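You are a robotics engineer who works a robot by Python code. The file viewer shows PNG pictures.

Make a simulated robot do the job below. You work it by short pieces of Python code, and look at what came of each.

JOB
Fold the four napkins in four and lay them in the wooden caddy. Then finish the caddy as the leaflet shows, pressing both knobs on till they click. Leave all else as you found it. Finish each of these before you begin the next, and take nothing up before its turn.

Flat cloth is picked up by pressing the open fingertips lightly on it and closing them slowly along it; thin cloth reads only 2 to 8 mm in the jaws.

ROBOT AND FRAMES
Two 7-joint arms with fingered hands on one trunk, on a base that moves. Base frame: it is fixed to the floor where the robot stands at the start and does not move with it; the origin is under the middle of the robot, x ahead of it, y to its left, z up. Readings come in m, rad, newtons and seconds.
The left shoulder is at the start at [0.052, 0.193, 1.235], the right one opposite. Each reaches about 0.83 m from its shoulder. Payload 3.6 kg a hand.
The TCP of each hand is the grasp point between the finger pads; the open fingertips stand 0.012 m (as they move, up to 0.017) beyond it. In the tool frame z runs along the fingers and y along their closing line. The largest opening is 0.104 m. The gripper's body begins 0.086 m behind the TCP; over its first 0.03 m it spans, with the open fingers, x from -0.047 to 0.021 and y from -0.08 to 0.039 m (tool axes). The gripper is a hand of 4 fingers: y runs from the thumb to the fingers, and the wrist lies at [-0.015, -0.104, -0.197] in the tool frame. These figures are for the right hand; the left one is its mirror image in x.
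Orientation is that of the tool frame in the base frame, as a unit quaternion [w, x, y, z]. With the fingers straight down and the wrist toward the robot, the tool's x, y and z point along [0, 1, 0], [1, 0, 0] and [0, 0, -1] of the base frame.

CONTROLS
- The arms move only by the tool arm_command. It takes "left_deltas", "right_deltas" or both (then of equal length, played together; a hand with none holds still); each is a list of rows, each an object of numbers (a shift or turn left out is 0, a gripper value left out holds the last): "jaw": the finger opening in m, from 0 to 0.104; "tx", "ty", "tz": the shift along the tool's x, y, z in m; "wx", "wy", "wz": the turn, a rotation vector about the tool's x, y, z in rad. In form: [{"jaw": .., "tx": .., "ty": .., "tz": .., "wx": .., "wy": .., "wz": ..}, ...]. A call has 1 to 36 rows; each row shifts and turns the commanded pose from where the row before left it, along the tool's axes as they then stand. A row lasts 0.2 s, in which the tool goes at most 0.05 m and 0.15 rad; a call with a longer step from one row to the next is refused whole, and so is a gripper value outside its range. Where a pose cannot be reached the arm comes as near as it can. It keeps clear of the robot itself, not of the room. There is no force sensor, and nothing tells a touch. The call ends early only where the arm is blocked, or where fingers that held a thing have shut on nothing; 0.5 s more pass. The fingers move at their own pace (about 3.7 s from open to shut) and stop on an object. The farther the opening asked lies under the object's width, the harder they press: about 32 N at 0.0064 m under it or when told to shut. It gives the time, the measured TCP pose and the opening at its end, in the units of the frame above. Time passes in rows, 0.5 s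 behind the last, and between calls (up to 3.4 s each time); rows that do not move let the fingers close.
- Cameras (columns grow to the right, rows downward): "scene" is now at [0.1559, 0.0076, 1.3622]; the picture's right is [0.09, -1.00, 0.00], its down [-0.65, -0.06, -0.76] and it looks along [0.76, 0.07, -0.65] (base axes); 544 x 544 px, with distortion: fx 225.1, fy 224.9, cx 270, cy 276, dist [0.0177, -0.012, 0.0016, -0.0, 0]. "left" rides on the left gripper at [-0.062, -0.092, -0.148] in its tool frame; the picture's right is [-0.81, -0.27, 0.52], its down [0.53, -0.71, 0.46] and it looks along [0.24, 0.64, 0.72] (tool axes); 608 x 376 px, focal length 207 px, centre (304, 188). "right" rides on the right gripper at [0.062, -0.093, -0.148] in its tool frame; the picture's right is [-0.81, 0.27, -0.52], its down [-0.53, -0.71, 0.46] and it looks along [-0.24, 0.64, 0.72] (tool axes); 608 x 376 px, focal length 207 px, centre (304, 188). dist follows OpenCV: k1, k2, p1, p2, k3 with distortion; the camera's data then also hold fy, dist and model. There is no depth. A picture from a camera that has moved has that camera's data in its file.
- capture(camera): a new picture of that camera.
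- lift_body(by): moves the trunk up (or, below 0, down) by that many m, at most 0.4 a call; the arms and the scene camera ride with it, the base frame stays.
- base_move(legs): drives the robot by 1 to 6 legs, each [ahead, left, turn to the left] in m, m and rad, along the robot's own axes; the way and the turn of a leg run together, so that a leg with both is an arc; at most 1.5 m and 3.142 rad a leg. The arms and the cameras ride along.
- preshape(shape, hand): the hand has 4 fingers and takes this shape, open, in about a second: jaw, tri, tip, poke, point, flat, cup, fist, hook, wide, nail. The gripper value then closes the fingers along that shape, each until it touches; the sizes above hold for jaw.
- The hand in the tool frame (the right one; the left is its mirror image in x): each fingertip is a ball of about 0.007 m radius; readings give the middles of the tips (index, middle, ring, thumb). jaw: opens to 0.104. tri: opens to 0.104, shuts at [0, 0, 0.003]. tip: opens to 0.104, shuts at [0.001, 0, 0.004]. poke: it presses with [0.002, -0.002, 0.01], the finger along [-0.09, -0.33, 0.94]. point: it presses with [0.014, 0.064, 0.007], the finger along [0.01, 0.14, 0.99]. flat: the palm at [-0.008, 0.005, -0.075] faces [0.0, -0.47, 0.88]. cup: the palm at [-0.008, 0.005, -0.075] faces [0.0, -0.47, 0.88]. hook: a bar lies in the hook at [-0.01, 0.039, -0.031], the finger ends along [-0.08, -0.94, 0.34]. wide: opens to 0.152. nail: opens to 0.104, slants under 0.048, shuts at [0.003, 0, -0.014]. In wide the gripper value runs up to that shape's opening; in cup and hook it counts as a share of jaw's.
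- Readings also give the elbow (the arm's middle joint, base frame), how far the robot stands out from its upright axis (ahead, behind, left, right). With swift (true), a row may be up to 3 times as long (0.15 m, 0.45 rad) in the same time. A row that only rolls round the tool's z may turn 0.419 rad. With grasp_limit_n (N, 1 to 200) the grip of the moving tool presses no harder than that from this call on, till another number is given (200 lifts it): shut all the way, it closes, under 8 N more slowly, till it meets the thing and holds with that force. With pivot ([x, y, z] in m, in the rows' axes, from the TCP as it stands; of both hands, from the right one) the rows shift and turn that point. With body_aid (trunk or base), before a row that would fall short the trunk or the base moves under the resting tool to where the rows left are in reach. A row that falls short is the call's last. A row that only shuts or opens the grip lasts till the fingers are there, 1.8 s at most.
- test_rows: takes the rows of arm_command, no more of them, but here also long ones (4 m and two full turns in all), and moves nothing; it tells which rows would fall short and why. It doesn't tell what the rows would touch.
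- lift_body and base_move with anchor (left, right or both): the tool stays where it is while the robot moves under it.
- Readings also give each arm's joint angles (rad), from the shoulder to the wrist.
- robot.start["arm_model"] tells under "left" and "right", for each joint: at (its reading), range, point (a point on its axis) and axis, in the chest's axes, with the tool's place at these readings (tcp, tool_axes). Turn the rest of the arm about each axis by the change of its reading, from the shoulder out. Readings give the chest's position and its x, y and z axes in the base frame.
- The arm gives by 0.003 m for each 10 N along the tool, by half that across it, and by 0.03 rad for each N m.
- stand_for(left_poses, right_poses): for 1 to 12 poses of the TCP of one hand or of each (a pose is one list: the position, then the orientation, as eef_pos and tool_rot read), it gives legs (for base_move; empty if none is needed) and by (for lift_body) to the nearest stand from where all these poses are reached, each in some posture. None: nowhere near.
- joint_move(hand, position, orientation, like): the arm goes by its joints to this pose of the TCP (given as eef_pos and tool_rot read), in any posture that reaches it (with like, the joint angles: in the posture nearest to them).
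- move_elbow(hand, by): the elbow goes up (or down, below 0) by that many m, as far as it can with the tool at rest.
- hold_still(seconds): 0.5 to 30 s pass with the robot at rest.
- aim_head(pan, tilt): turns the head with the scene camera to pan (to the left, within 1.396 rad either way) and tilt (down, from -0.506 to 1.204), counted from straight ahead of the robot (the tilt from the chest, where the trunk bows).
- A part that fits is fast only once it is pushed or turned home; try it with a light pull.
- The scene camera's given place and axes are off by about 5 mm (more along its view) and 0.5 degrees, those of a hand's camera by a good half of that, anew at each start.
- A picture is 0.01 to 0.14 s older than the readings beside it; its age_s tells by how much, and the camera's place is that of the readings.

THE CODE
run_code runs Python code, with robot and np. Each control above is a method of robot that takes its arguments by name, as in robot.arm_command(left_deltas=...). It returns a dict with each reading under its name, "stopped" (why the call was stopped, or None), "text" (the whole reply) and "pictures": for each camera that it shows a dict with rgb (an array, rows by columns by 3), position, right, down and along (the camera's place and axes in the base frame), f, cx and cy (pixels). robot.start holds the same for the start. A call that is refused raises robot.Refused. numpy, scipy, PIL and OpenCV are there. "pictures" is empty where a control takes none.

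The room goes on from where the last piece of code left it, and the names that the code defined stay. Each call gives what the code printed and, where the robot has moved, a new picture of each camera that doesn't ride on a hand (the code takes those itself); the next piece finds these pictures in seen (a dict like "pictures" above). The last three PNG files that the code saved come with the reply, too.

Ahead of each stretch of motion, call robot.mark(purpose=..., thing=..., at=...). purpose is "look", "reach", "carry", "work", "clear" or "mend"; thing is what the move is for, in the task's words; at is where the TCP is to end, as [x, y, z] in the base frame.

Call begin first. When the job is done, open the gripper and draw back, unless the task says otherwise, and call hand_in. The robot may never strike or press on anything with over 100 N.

Request:
begin()

```text
The code runs in /workdir/runs/start0.
t: 0.0
left_eef_pos: [0.4139, 0.2606, 1.0274]
left_tool_rot: [0.0, 0.707, 0.707, 0.0]
left_width: 0.1037
left_shape: jaw
left_fingertips: [[-0.0065, 0.0569, 0.0034], [0.0112, 0.0597, 0.0044], [0.028, 0.0595, -0.0001], [0.0, -0.0589, 0.0022]]
left_joint angles: [0.665, 0.827, -0.021, 2.409, 0.777, -1.801, 0.609]
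left_elbow: [0.141, 0.422, 1.041]
right_eef_pos: [0.3983, -0.134, 0.9713]
right_tool_rot: [0.0, 0.707, 0.707, 0.0]
right_width: 0.1037
right_shape: jaw
right_fingertips: [[0.006, 0.0578, 0.0027], [-0.0115, 0.059, 0.0048], [-0.0287, 0.0588, -0.0002], [0.0001, -0.0589, 0.0024]]
right_joint angles: [0.581, 0.178, -0.276, 2.468, 0.042, -1.997, 0.342]
right_elbow: [0.143, -0.24, 0.939]
trunk travel left (down, up): [-0.463, 0.074]
robot x, y, heading: [0.0028, 0.0001, 0.002]
stands out: [0.49, 0.26, 0.5, 0.3]
chest position: [0.0337, 0.0, 1.2423]
chest axes: [[0.9302, 0.0, -0.367], [0.0, 1.0, 0.0], [0.367, 0.0, 0.9302]]
head pan, tilt: [0.087, 0.709]
at 0 s; pictures: scene
```

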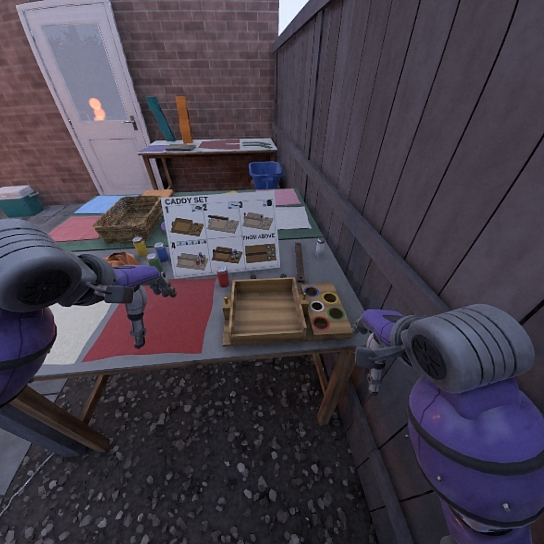

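```python
from PIL import Image
import pprint
s=robot.start
for k,v in s.items():
    if k not in('pictures','text'): print(k, v)
p=s['pictures']['scene']
print({k:v for k,v in p.items() if k!='rgb'})
im=Image.fromarray(p['rgb'])
im.crop((150,180,380,360)).resize((1380,1080),Image.LANCZOS).save('a.png')
im.crop((155,188,285,285)).resize((1300,970),Image.LANCZOS).save('b.png')
im.resize((1088,1088),Image.LANCZOS).save('c.png')
```

```text
stopped None
t 0.0
left_eef_pos [0.4139, 0.2606, 1.0274]
left_tool_rot [0.0, 0.707, 0.707, 0.0]
left_width 0.1037
left_shape jaw
left_fingertips [[-0.0065, 0.0569, 0.0034], [0.0112, 0.0597, 0.0044], [0.028, 0.0595, -0.0001], [0.0, -0.0589, 0.0022]]
left_joint angles [0.665, 0.827, -0.021, 2.409, 0.777, -1.801, 0.609]
left_elbow [0.141, 0.422, 1.041]
right_eef_pos [0.3983, -0.134, 0.9713]
right_tool_rot [0.0, 0.707, 0.707, 0.0]
right_width 0.1037
right_shape jaw
right_fingertips [[0.006, 0.0578, 0.0027], [-0.0115, 0.059, 0.0048], [-0.0287, 0.0588, -0.0002], [0.0001, -0.0589, 0.0024]]
right_joint angles [0.581, 0.178, -0.276, 2.468, 0.042, -1.997, 0.342]
right_elbow [0.143, -0.24, 0.939]
trunk travel left (down, up) [-0.463, 0.074]
robot x, y, heading [0.0028, 0.0001, 0.002]
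stands out [0.49, 0.26, 0.5, 0.3]
chest position [0.0337, 0.0, 1.2423]
chest axes [[0.9302, 0.0, -0.367], [0.0, 1.0, 0.0], [0.367, 0.0, 0.9302]]
head pan, tilt [0.087, 0.709]
arm_model {'left': {'at': [0.66497, 0.82816, -0.02129, 2.40908, 0.7765, -1.80048, 0.60999], 'range': [[-1.15192, 2.96706], [-0.40143, 2.56563], [-2.56563, 2.56563], [0.03491, 2.51327], [-2.86234, 2.86234], [-2.00713, 2.00713], [-3.00197, 3.00197]], 'point': [[0.02, 0.1246, 0.0], [0.02, 0.1926, 0.0], [0.0591, 0.2616, -0.0498], [0.1734, 0.422, -0.1484], [0.2193, 0.3847, -0.072], [0.2629, 0.2756, 0.0847], [0.3098, 0.2756, 0.056]], 'axis': [[0.0, -1.0, 0.0], [0.7869, 0.0, 0.6171], [-0.4173, -0.7367, 0.5322], [0.4376, -0.6761, -0.5928], [-0.2224, 0.5574, -0.7999], [-0.2984, -0.82, -0.4884], [-0.8531, -0.0002, 0.5217]], 'slides': [False, False, False, False, False, False, False], 'tcp': [0.4325, 0.2606, -0.0604], 'tool_axes': [[-0.0005, 1.0, -0.0004], [0.9301, 0.0007, 0.3674], [0.3674, -0.0002, -0.9301]]}, 'right': {'at': [0.58189, 0.17785, -0.27629, 2.46859, 0.04136, -1.99718, 0.34226], 'range': [[-1.15192, 2.96706], [-0.40143, 2.56563], [-2.56563, 2.56563], [0.03491, 2.51327], [-2.86234, 2.86234], [-2.00713, 2.00713], [-3.00197, 3.00197]], 'point': [[0.02, -0.1246, 0.0], [0.02, -0.1926, 0.0], [0.0706, -0.2092, -0.077], [0.213, -0.24, -0.2423], [0.2504, -0.2089, -0.1588], [0.269, -0.149, 0.0267], [0.3159, -0.149, -0.002]], 'axis': [[0.0, -1.0, 0.0], [-0.8355, 0.0, -0.5495], [0.5409, -0.1768, -0.8223], [0.1344, -0.9469, 0.2921], [0.0946, 0.3056, 0.9474], [0.175, -0.942, 0.2864], [0.8531, -0.0001, -0.5218]], 'slides': [False, False, False, False, False, False, False], 'tcp': [0.4386, -0.1341, -0.1184], 'tool_axes': [[0.0001, 1.0, -0.0001], [0.9301, -0.0001, 0.3673], [0.3673, -0.0001, -0.9301]]}}
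{'position': array([0.1559, 0.0076, 1.3622]), 'right': array([ 0.0869, -0.9962,  0.    ]), 'down': array([-0.6485, -0.0566, -0.7591]), 'along': array([ 0.7562,  0.066 , -0.651 ]), 'f': 225.1, 'cx': 270.0, 'cy': 276.0, 'fy': 224.9, 'dist': array([ 0.0177, -0.012 ,  0.0016, -0.    ,  0.    ]), 'model': 'radial', 'age_s': 0.093}
at 0 s; pictures: a.png, b.png, c.png
```

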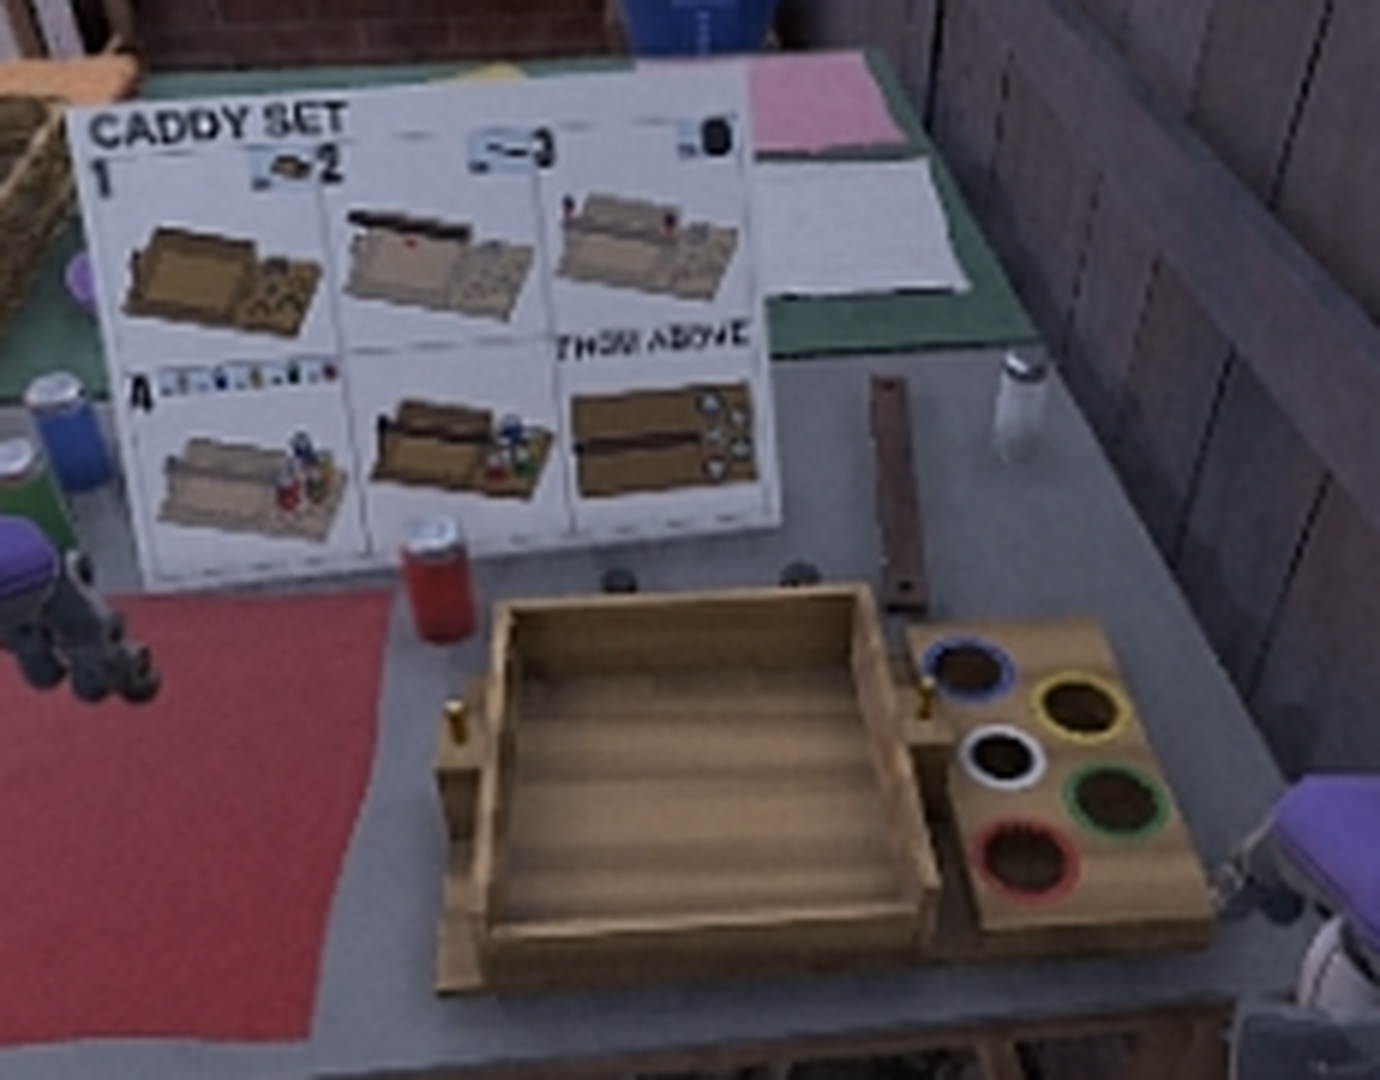

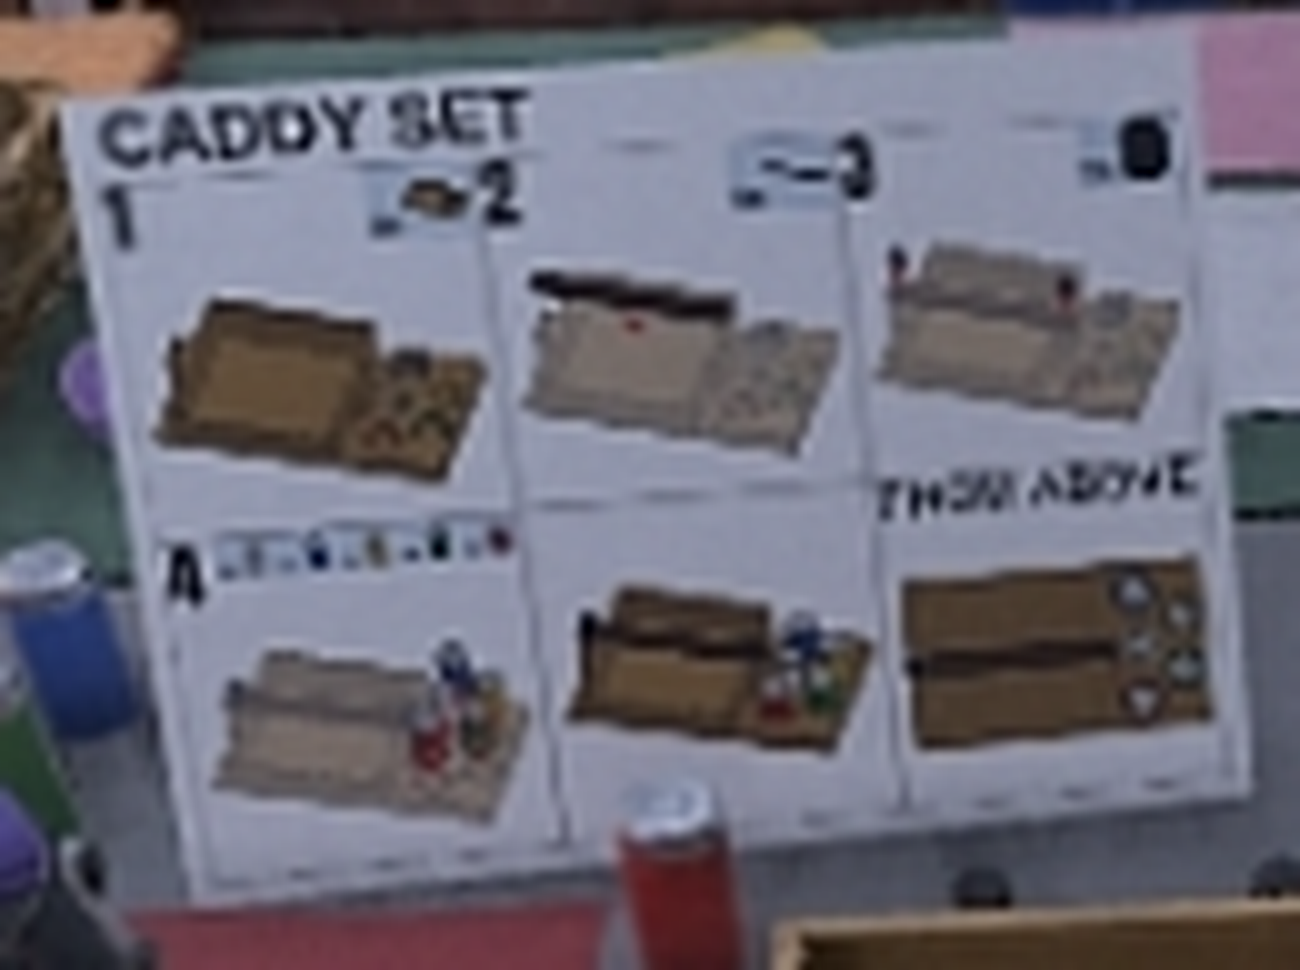

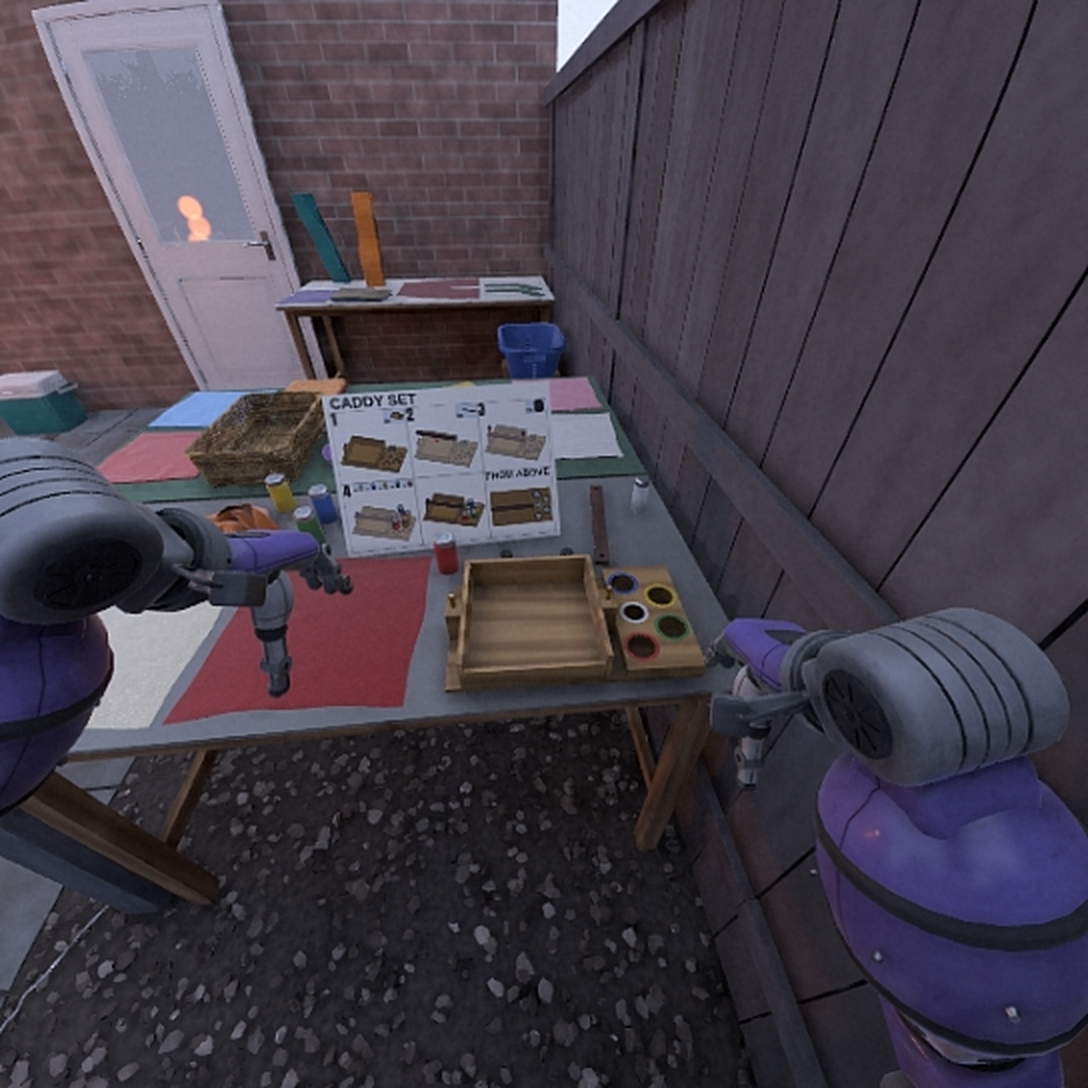

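```python
import cv2
S0=robot.start['pictures']['scene']
L0=robot.capture(camera='left')['pictures']['left']
R0=robot.capture(camera='right')['pictures']['right']
Image.fromarray(np.vstack([L0['rgb'],R0['rgb']])).resize((1216,1504),Image.LANCZOS).save('a.png')
robot.mark(purpose='look',thing='napkins',at=[0.414,0.26,1.027])
r=robot.aim_head(pan=0.9,tilt=0.65)
print(r['text'])
S1=r['pictures']['scene']
Image.fromarray(S1['rgb']).resize((1088,1088),Image.LANCZOS).save('b.png')
```

```text
t: 1.5
left_eef_pos: [0.4139, 0.2606, 1.0274]
left_tool_rot: [0.0, 0.707, 0.707, 0.0]
left_width: 0.1037
left_shape: jaw
left_fingertips: [[-0.0065, 0.0569, 0.0034], [0.0112, 0.0597, 0.0044], [0.028, 0.0595, -0.0001], [0.0, -0.0589, 0.0022]]
left_joint angles: [0.665, 0.827, -0.021, 2.409, 0.777, -1.801, 0.611]
left_elbow: [0.141, 0.422, 1.041]
right_eef_pos: [0.3983, -0.134, 0.9713]
right_tool_rot: [0.0, 0.707, 0.707, 0.0]
right_width: 0.1037
right_shape: jaw
right_fingertips: [[0.006, 0.0578, 0.0027], [-0.0115, 0.059, 0.0048], [-0.0287, 0.0588, -0.0002], [0.0001, -0.0589, 0.0024]]
right_joint angles: [0.581, 0.178, -0.276, 2.468, 0.042, -1.997, 0.342]
right_elbow: [0.143, -0.24, 0.939]
trunk travel left (down, up): [-0.463, 0.074]
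robot x, y, heading: [0.0028, 0.0001, 0.002]
stands out: [0.49, 0.26, 0.5, 0.3]
chest position: [0.0337, 0.0, 1.2423]
chest axes: [[0.9302, 0.0, -0.367], [0.0, 1.0, 0.0], [0.367, 0.0, 0.9302]]
head pan, tilt: [0.899, 0.648]
Traceback (most recent call last):
  File "code2", line 10, in <module>
    S1=r['pictures']['scene']
       ~~~~~~~~~~~~~^^^^^^^^^
KeyError: 'scene'
at 2 s; pictures: scene, a.png
```

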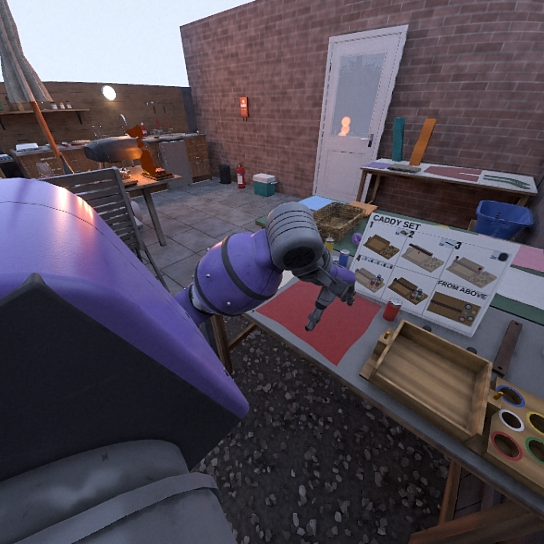

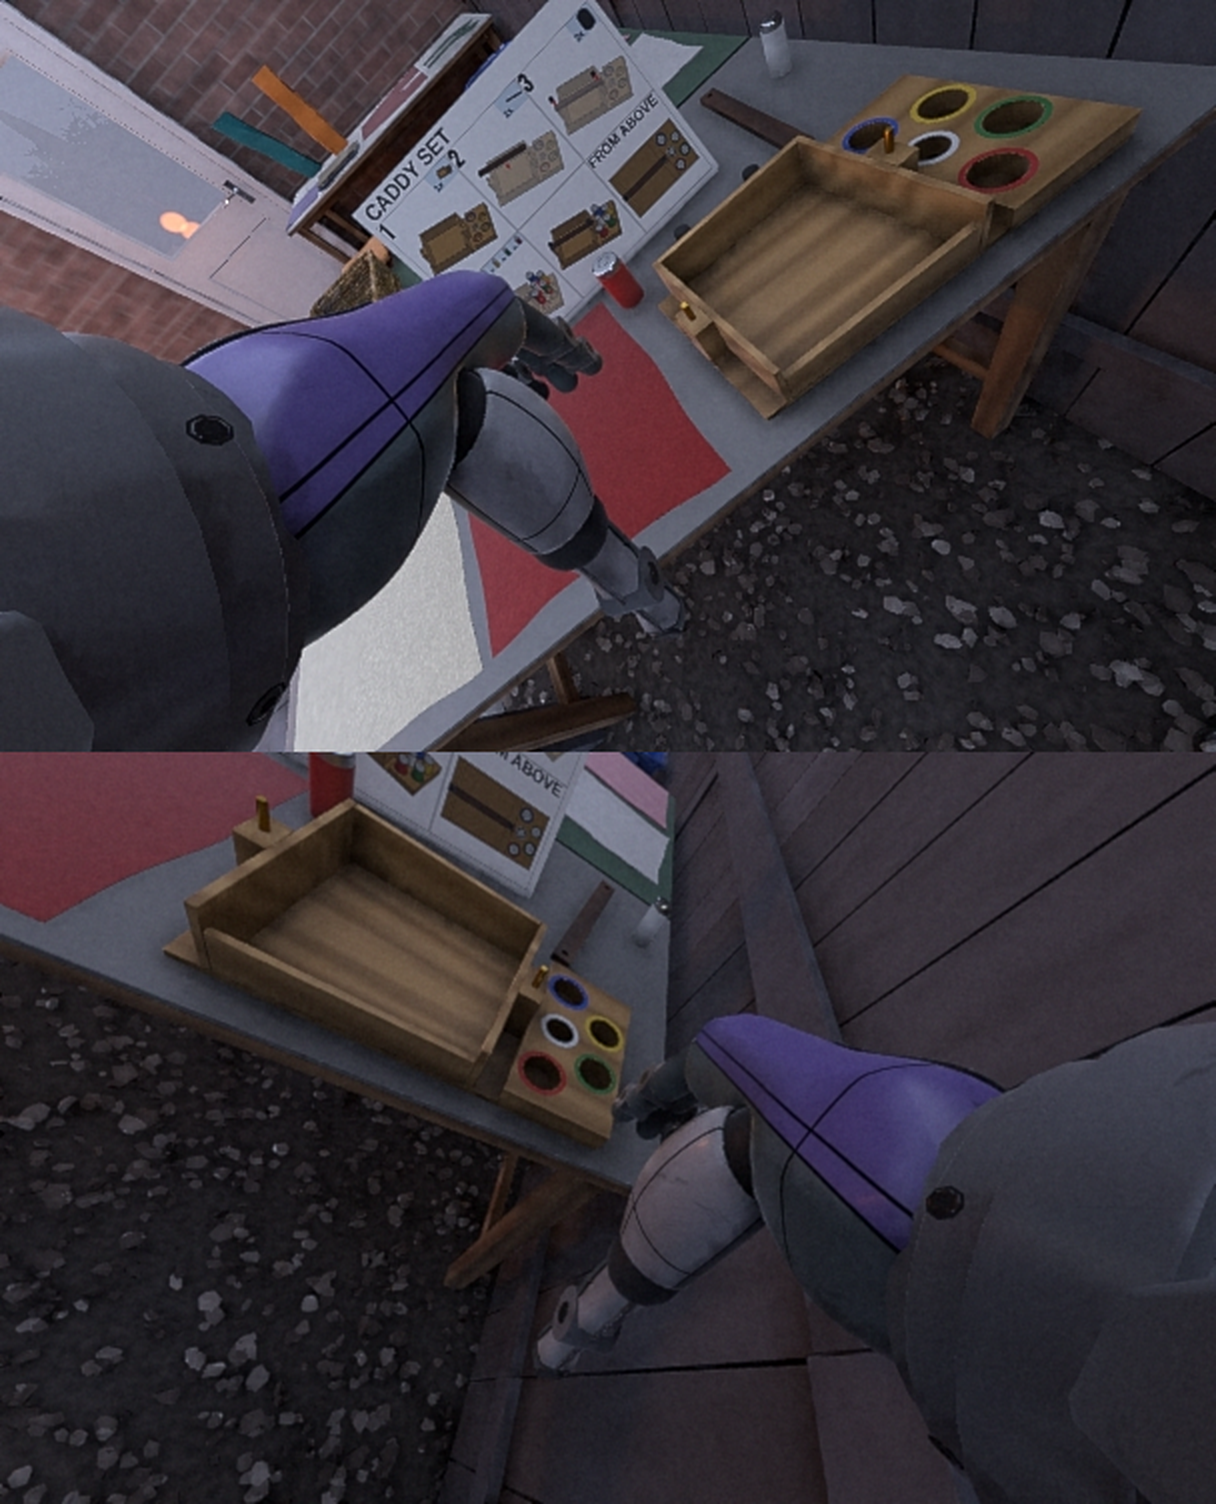

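```python
from scipy.spatial.transform import Rotation as Rot, Slerp
S1=seen['scene']
def ray(p,u,v):
    f=p['f']; fy=p.get('fy',f) or f
    if p.get('dist') is not None:
        K=np.array([[f,0,p['cx']],[0,fy,p['cy']],[0,0,1.]])
        x,y=cv2.undistortPoints(np.array([[[u,v]]],float),K,np.array(p['dist'],float))[0,0]
    else:
        x,y=(u-p['cx'])/f,(v-p['cy'])/fy
    d=np.array(p['along'])+x*np.array(p['right'])+y*np.array(p['down'])
    return np.array(p['position']),d/np.linalg.norm(d)
def onz(p,u,v,z):
    o,d=ray(p,u,v); return o+d*(z-o[2])/d[2]
def proj(p,X):
    X=np.atleast_2d(np.array(X,float))-p['position']
    a=X@np.array(p['along']); x=X@np.array(p['right'])/a; y=X@np.array(p['down'])/a
    f=p['f']; fy=p.get('fy',f) or f
    if p.get('dist') is not None:
        k1,k2,p1,p2,k3=p['dist']; r2=x*x+y*y; g=1+k1*r2+k2*r2**2+k3*r2**3
        x,y=x*g+2*p1*x*y+p2*(r2+2*x*x), y*g+p1*(r2+2*y*y)+2*p2*x*y
    return np.stack([f*x+p['cx'],fy*y+p['cy']],-1)
def tri(*obs):
    A=np.zeros((3,3));b=np.zeros(3);rs=[]
    for p,u,v in obs:
        o,d=ray(p,u,v);M=np.eye(3)-np.outer(d,d);A+=M;b+=M@o;rs.append((o,M))
    X=np.linalg.solve(A,b)
    return X.round(4),[round(float(np.linalg.norm(M@(X-o))),4) for o,M in rs]
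from PIL import ImageDraw
def zoom(p,box,name,k=None,grid=10,gain=1.0,pts=None):
    x0,y0,x1,y1=box
    if k is None: k=max(1,int(1300/max(x1-x0,y1-y0)))
    a=np.clip(p['rgb'].astype(float)*gain,0,255).astype(np.uint8)
    im=Image.fromarray(a).crop(box).resize(((x1-x0)*k,(y1-y0)*k),Image.BICUBIC)
    d=ImageDraw.Draw(im)
    if grid:
        for x in range(-(-x0//grid)*grid,x1,grid):
            X=(x-x0+.5)*k; d.line([X,0,X,8],fill=(255,255,0)); d.text((X+2,8),str(x),fill=(255,255,0))
        for y in range(-(-y0//grid)*grid,y1,grid):
            Y=(y-y0+.5)*k; d.line([0,Y,8,Y],fill=(255,255,0)); d.text((10,Y-5),str(y),fill=(255,255,0))
        for x in range(-(-x0//grid)*grid,x1,grid):
            for y in range(-(-y0//grid)*grid,y1,grid):
                X=(x-x0+.5)*k;Y=(y-y0+.5)*k; d.rectangle([X-1,Y-1,X,Y],fill=(255,255,0))
    if pts is not None:
        for u,v in proj(p,pts):
            X=(u-x0+.5)*k;Y=(v-y0+.5)*k; d.line([X-6,Y,X+6,Y],fill=(0,255,255)); d.line([X,Y-6,X,Y+6],fill=(0,255,255))
    if name: im.save(name)
    return im
print({k:v for k,v in L0.items() if k!='rgb'})
zoom(S0,(20,180,200,390),'a.png',gain=1.3)
zoom(S1,(230,180,400,370),'b.png',gain=1.3)
zoom(L0,(150,0,400,170),'c.png',gain=1.3,grid=0)
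```

```text
{'position': array([0.3223, 0.1987, 1.1761]), 'right': array([-0.2752, -0.8108, -0.5166]), 'down': array([-0.7128,  0.5326, -0.4563]), 'along': array([ 0.6451,  0.2426, -0.7246]), 'f': 207.0, 'cx': 304.0, 'cy': 188.0, 'age_s': 0.079}
at 2 s; pictures: a.png, b.png, c.png
```

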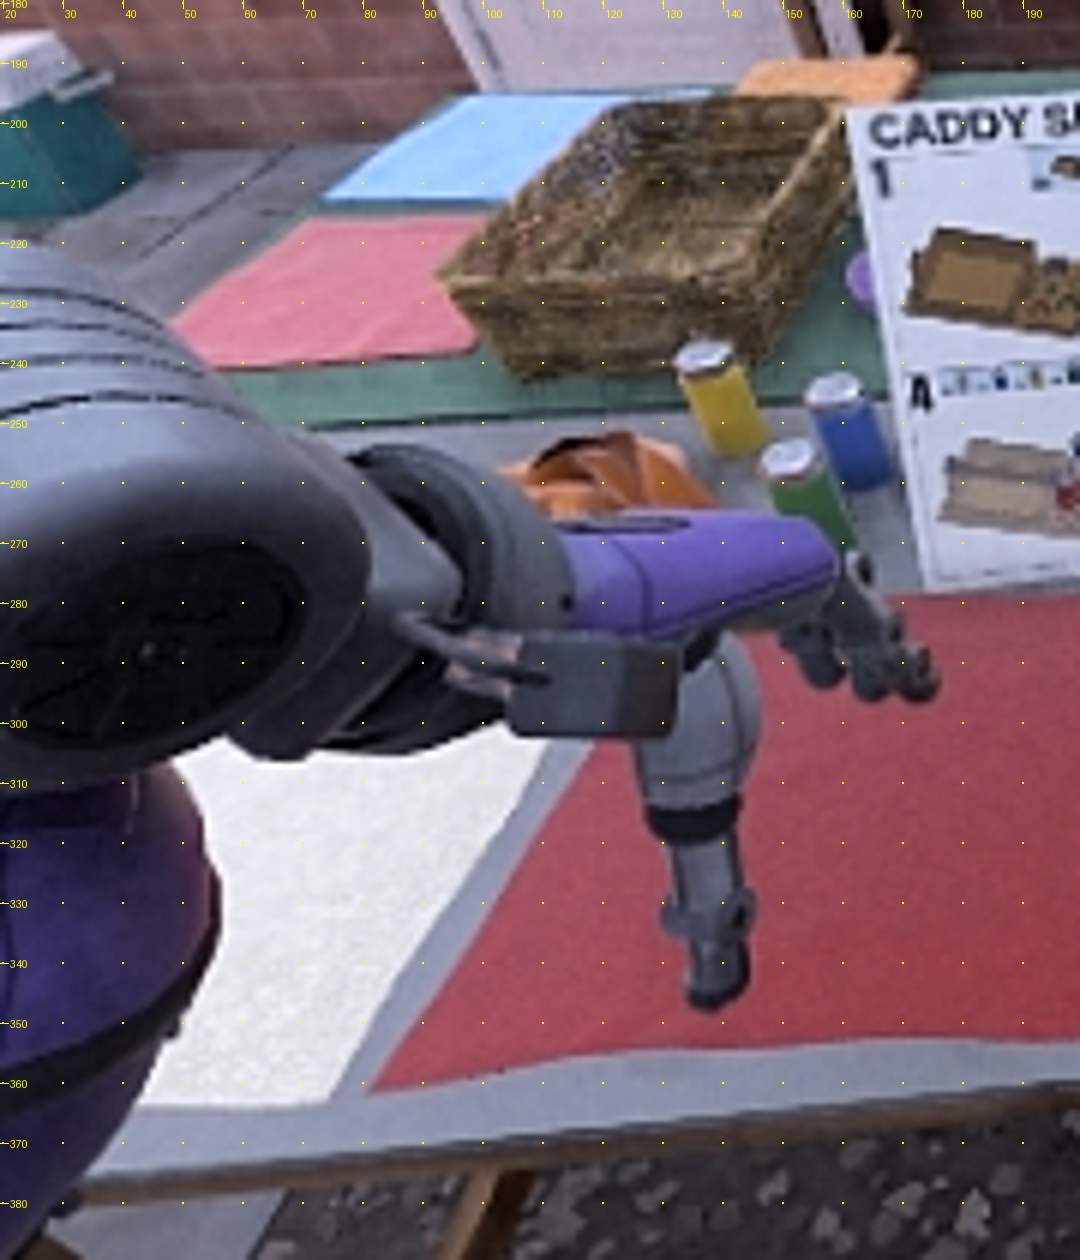

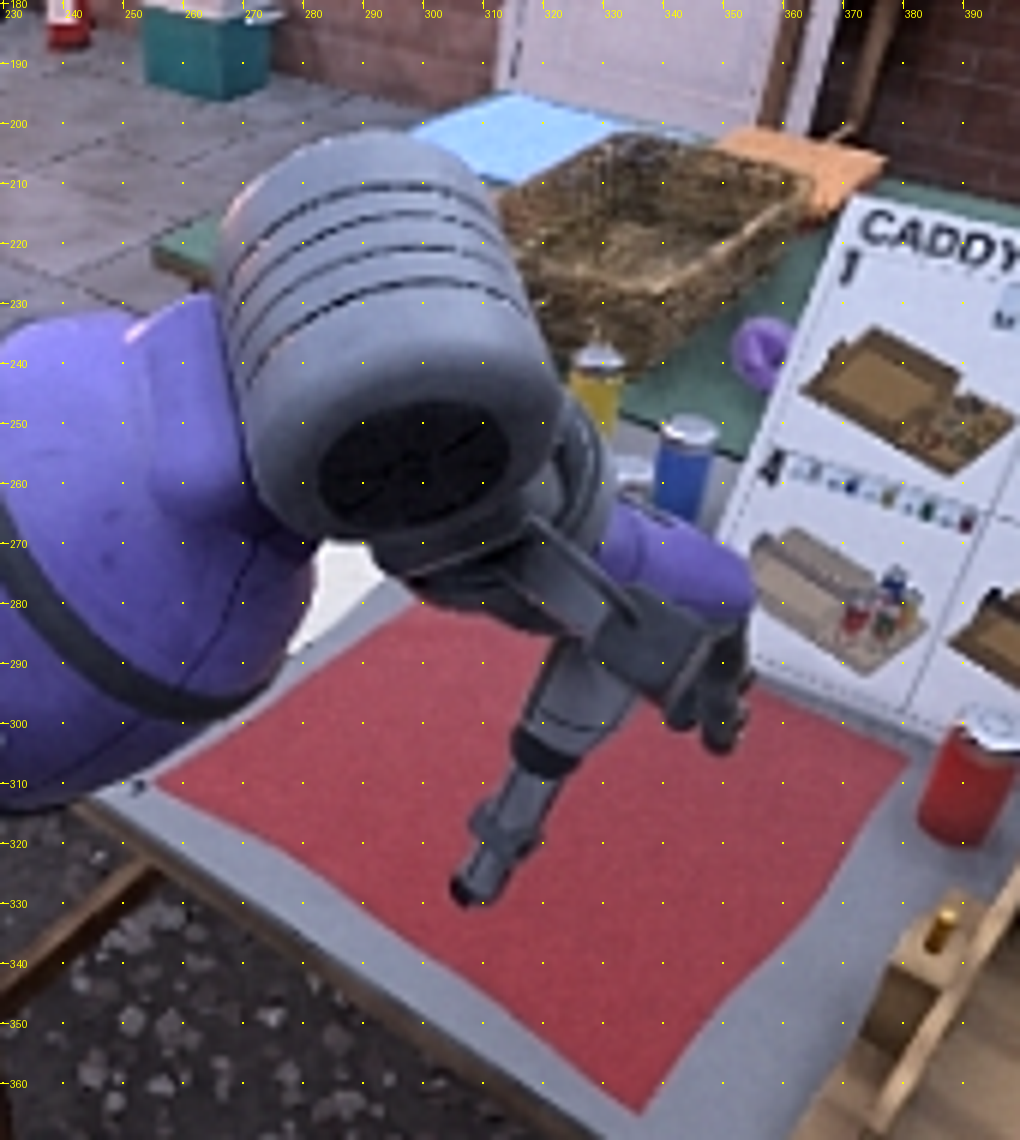

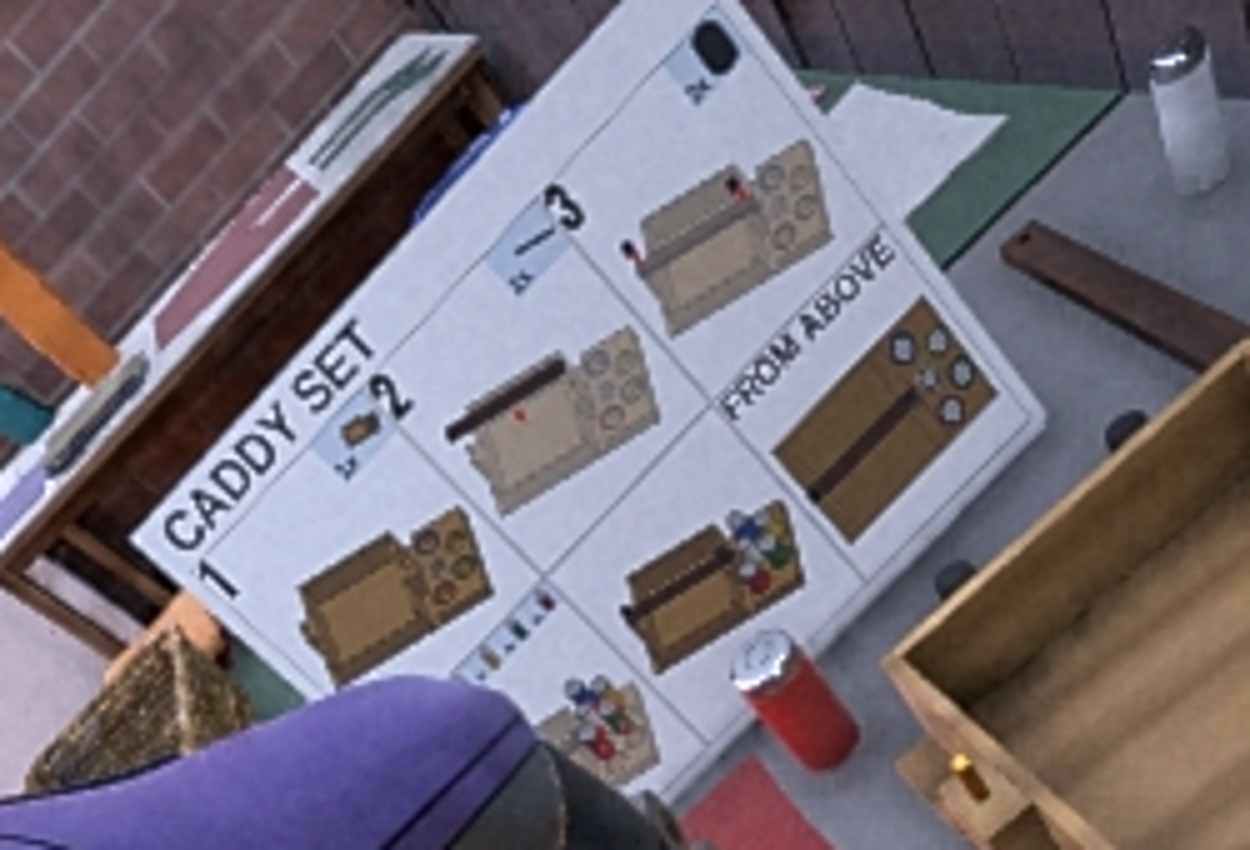

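```python
print(tri((S0,201.3,353),(L0,365.5,235),(R0,22.5,84.5),(S1,336,365)))
print('red FL',tri((S0,81,361.5),(L0,246.5,328),(S1,255,309.5)))
print('red BR',tri((S0,215,278.5),(L0,300.5,150.5),(S1,381,306.5)))
print('pin L top',tri((S0,225.5,297),(L0,342,152),(R0,131,22.5),(S1,387.3,331.5)))
print('pin R top',tri((S0,304,293),(L0,444,64.5),(R0,272,107)))
z=0.74
def topview(p,z,xr,yr,name,res=0.001,gain=1.2,grid=0.05,pts=None):
    xs=np.arange(xr[1],xr[0],-res); ys=np.arange(yr[1],yr[0],-res)
    X,Y=np.meshgrid(xs,ys,indexing='ij')
    P=np.stack([X,Y,np.full_like(X,z)],-1).reshape(-1,3)
    uv=proj(p,P); a=(P-p['position'])@np.array(p['along']); 
    xx=np.linalg.norm(P-p['position'],axis=1)
    uv[a<0.4*xx]=-10
    uv=uv.reshape(len(xs),len(ys),2).astype(np.float32)
    im=cv2.remap(p['rgb'],uv[...,0],uv[...,1],cv2.INTER_CUBIC)
    im=Image.fromarray(np.clip(im.astype(float)*gain,0,255).astype(np.uint8)); d=ImageDraw.Draw(im)
    if grid:
        gx=np.arange(np.ceil(xr[0]/grid),np.floor(xr[1]/grid)+1)*grid; gy=np.arange(np.ceil(yr[0]/grid),np.floor(yr[1]/grid)+1)*grid
        for x in gx:
            d.text((2,(xr[1]-x)/res-5),'%.2f'%x,fill=(255,255,0))
            for y in gy:
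                u=(yr[1]-y)/res;v=(xr[1]-x)/res; d.line([u-2,v,u+2,v],fill=(255,255,0)); d.line([u,v-2,u,v+2],fill=(255,255,0))
        for y in gy: d.text(((yr[1]-y)/res-10,2),'%.2f'%y,fill=(255,255,0))
    if pts is not None:
        for q in pts:
            u=(yr[1]-q[1])/res;v=(xr[1]-q[0])/res; d.ellipse([u-3,v-3,u+3,v+3],outline=(0,255,255))
    if name: im.save(name)
    return im
```

```text
(array([0.4833, 0.2376, 0.7853]), [0.0082, 0.0099, 0.0034, 0.0085])
red FL (array([0.4151, 0.5194, 0.8228]), [0.0069, 0.006, 0.0026])
red BR (array([0.8657, 0.3051, 0.729 ]), [0.0074, 0.007, 0.0075])
pin L top (array([0.6175, 0.1903, 0.8733]), [0.0078, 0.0089, 0.0065, 0.0086])
pin R top (array([ 0.6597, -0.0436,  0.8685]), [0.0107, 0.0036, 0.0076])
at 2 s; pictures: none, as the robot has not moved
```

```python
for P in (S0,S1,L0,R0): print({k:v for k,v in P.items() if k!='rgb'},P['rgb'].shape)
import itertools
obs={'S0':(S0,201.3,353),'L0':(L0,365.5,235),'R0':(R0,22.5,84.5),'S1':(S1,336,365)}
for a,b in itertools.combinations(obs,2): print(a,b,tri(obs[a],obs[b]))
ims=[topview(P,0.78,(0.3,1.1),(-0.3,0.9),None,res=0.002) for P in (S0,S1,L0,R0)]
W=Image.new('RGB',(1200,800))
for i,m in enumerate(ims): W.paste(m,((i%2)*600,(i//2)*400))
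W.save('a.png')
```

```text
{'position': array([0.1559, 0.0076, 1.3622]), 'right': array([ 0.0869, -0.9962,  0.    ]), 'down': array([-0.6485, -0.0566, -0.7591]), 'along': array([ 0.7562,  0.066 , -0.651 ]), 'f': 225.1, 'cx': 270.0, 'cy': 276.0, 'fy': 224.9, 'dist': array([ 0.0177, -0.012 ,  0.0016, -0.    ,  0.    ]), 'model': 'radial', 'age_s': 0.093} (544, 544, 3)
{'position': array([0.1247, 0.0702, 1.3676]), 'right': array([ 0.7824, -0.6227,  0.    ]), 'down': array([-0.3758, -0.4722, -0.7973]), 'along': array([ 0.4965,  0.6239, -0.6035]), 'f': 225.1, 'cx': 270.0, 'cy': 276.0, 'fy': 224.9, 'dist': array([ 0.0177, -0.012 ,  0.0016, -0.    ,  0.    ]), 'model': 'radial', 'age_s': 0.068} (544, 544, 3)
{'position': array([0.3223, 0.1987, 1.1761]), 'right': array([-0.2752, -0.8108, -0.5166]), 'down': array([-0.7128,  0.5326, -0.4563]), 'along': array([ 0.6451,  0.2426, -0.7246]), 'f': 207.0, 'cx': 304.0, 'cy': 188.0, 'age_s': 0.079} (376, 608, 3)
{'position': array([ 0.3066, -0.0715,  1.1193]), 'right': array([ 0.274 , -0.8102,  0.5181]), 'down': array([-0.7137, -0.5324, -0.4552]), 'along': array([ 0.6446, -0.2451, -0.7242]), 'f': 207.0, 'cx': 304.0, 'cy': 188.0, 'age_s': 0.084} (376, 608, 3)
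S0 L0 (array([0.5099, 0.2538, 0.7243]), [0.003, 0.003])
S0 R0 (array([0.47  , 0.2225, 0.804 ]), [0.0015, 0.0015])
S0 S1 (array([0.4687, 0.2223, 0.8123]), [0.0051, 0.0051])
L0 R0 (array([0.4857, 0.2486, 0.7769]), [0.0001, 0.0001])
L0 S1 (array([0.4909, 0.2419, 0.7767]), [0.0084, 0.0084])
R0 S1 (array([0.4765, 0.2273, 0.802 ]), [0.0034, 0.0034])
at 2 s; pictures: a.png
```

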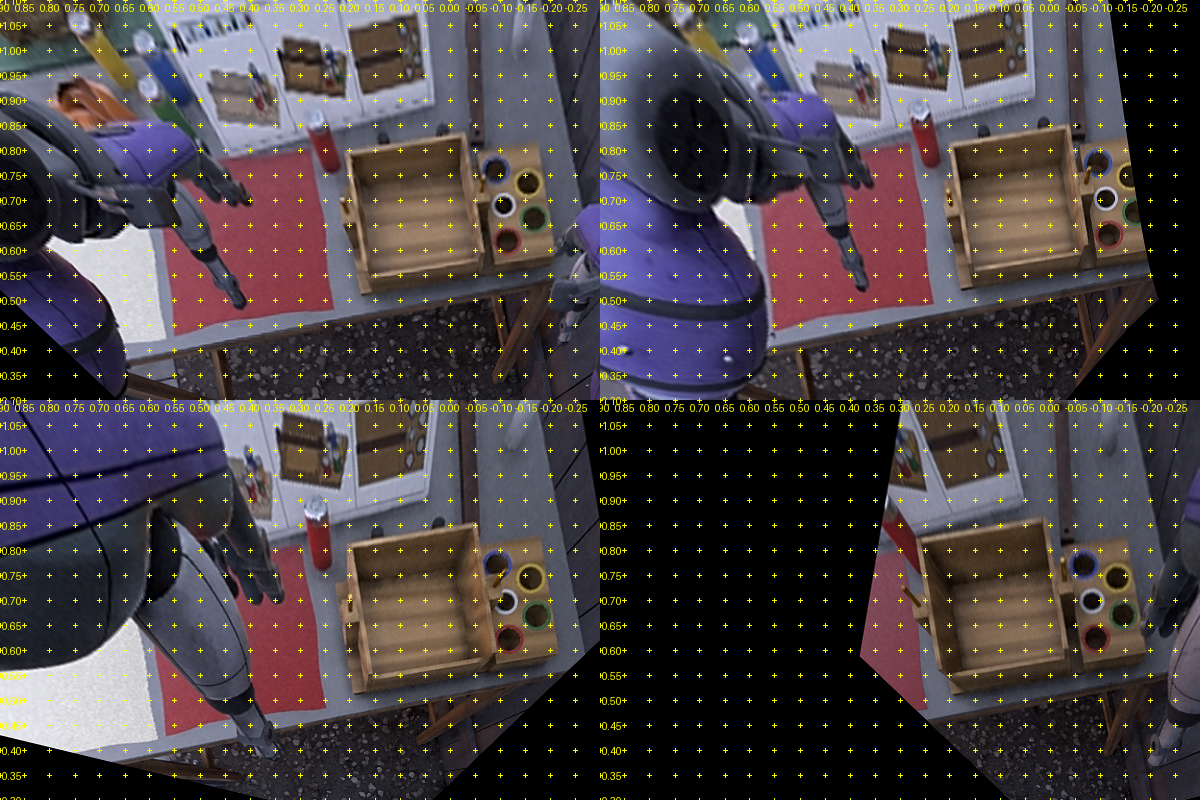

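```python
print('near-left foot',onz(S0,107,447,0),'far-left foot',onz(S0,84,425,0),'right foot',onz(S0,323,423,0))
print('edge',onz(L0,270,337,.777),onz(L0,480,168,.777),onz(L0,607,66,.777))
zoom(S0,(0,340,200,544),'a.png',gain=2.0)
zoom(S1,(100,130,330,420),'b.png',gain=1.6)
zoom(L0,(100,230,360,376),'c.png',gain=1.8)
def q2R(q): return Rot.from_quat([q[1],q[2],q[3],q[0]]).as_matrix()
def R2q(R):
    x,y,z,w=Rot.from_matrix(R).as_quat(); return [w,x,y,z]
def Rz(a): return Rot.from_rotvec([0,0,a]).as_matrix()
RD=np.array([[0,1,0],[1,0,0],[0,0,-1.]])
h=0.165
print(robot.stand_for(left_poses=[[0.76,0.60,0.79]+R2q(Rz(h)@RD),[0.46,0.55,0.79]+R2q(Rz(h)@RD)],right_poses=[[0.79,0.33,0.79]+R2q(Rz(h)@RD),[0.50,0.28,0.79]+R2q(Rz(h)@RD)]))
```

```text
near-left foot [0.38481366 0.83142906 0.        ] far-left foot [0.46339126 1.01084617 0.        ] right foot [ 5.80715207e-01 -2.34874502e-01  2.22044605e-16]
edge [0.39535338 0.51162679 0.777     ] [0.49337535 0.02111939 0.777     ] [ 0.54044047 -0.2156383   0.777     ]
{'stopped': None, 'text': 'legs: [[0.3, 0.225, 0.0]]\nby: 0.0', 'legs': [[0.3, 0.225, 0.0]], 'by': 0.0, 'pictures': {}}
at 2 s; pictures: scene, a.png, b.png, c.png
```

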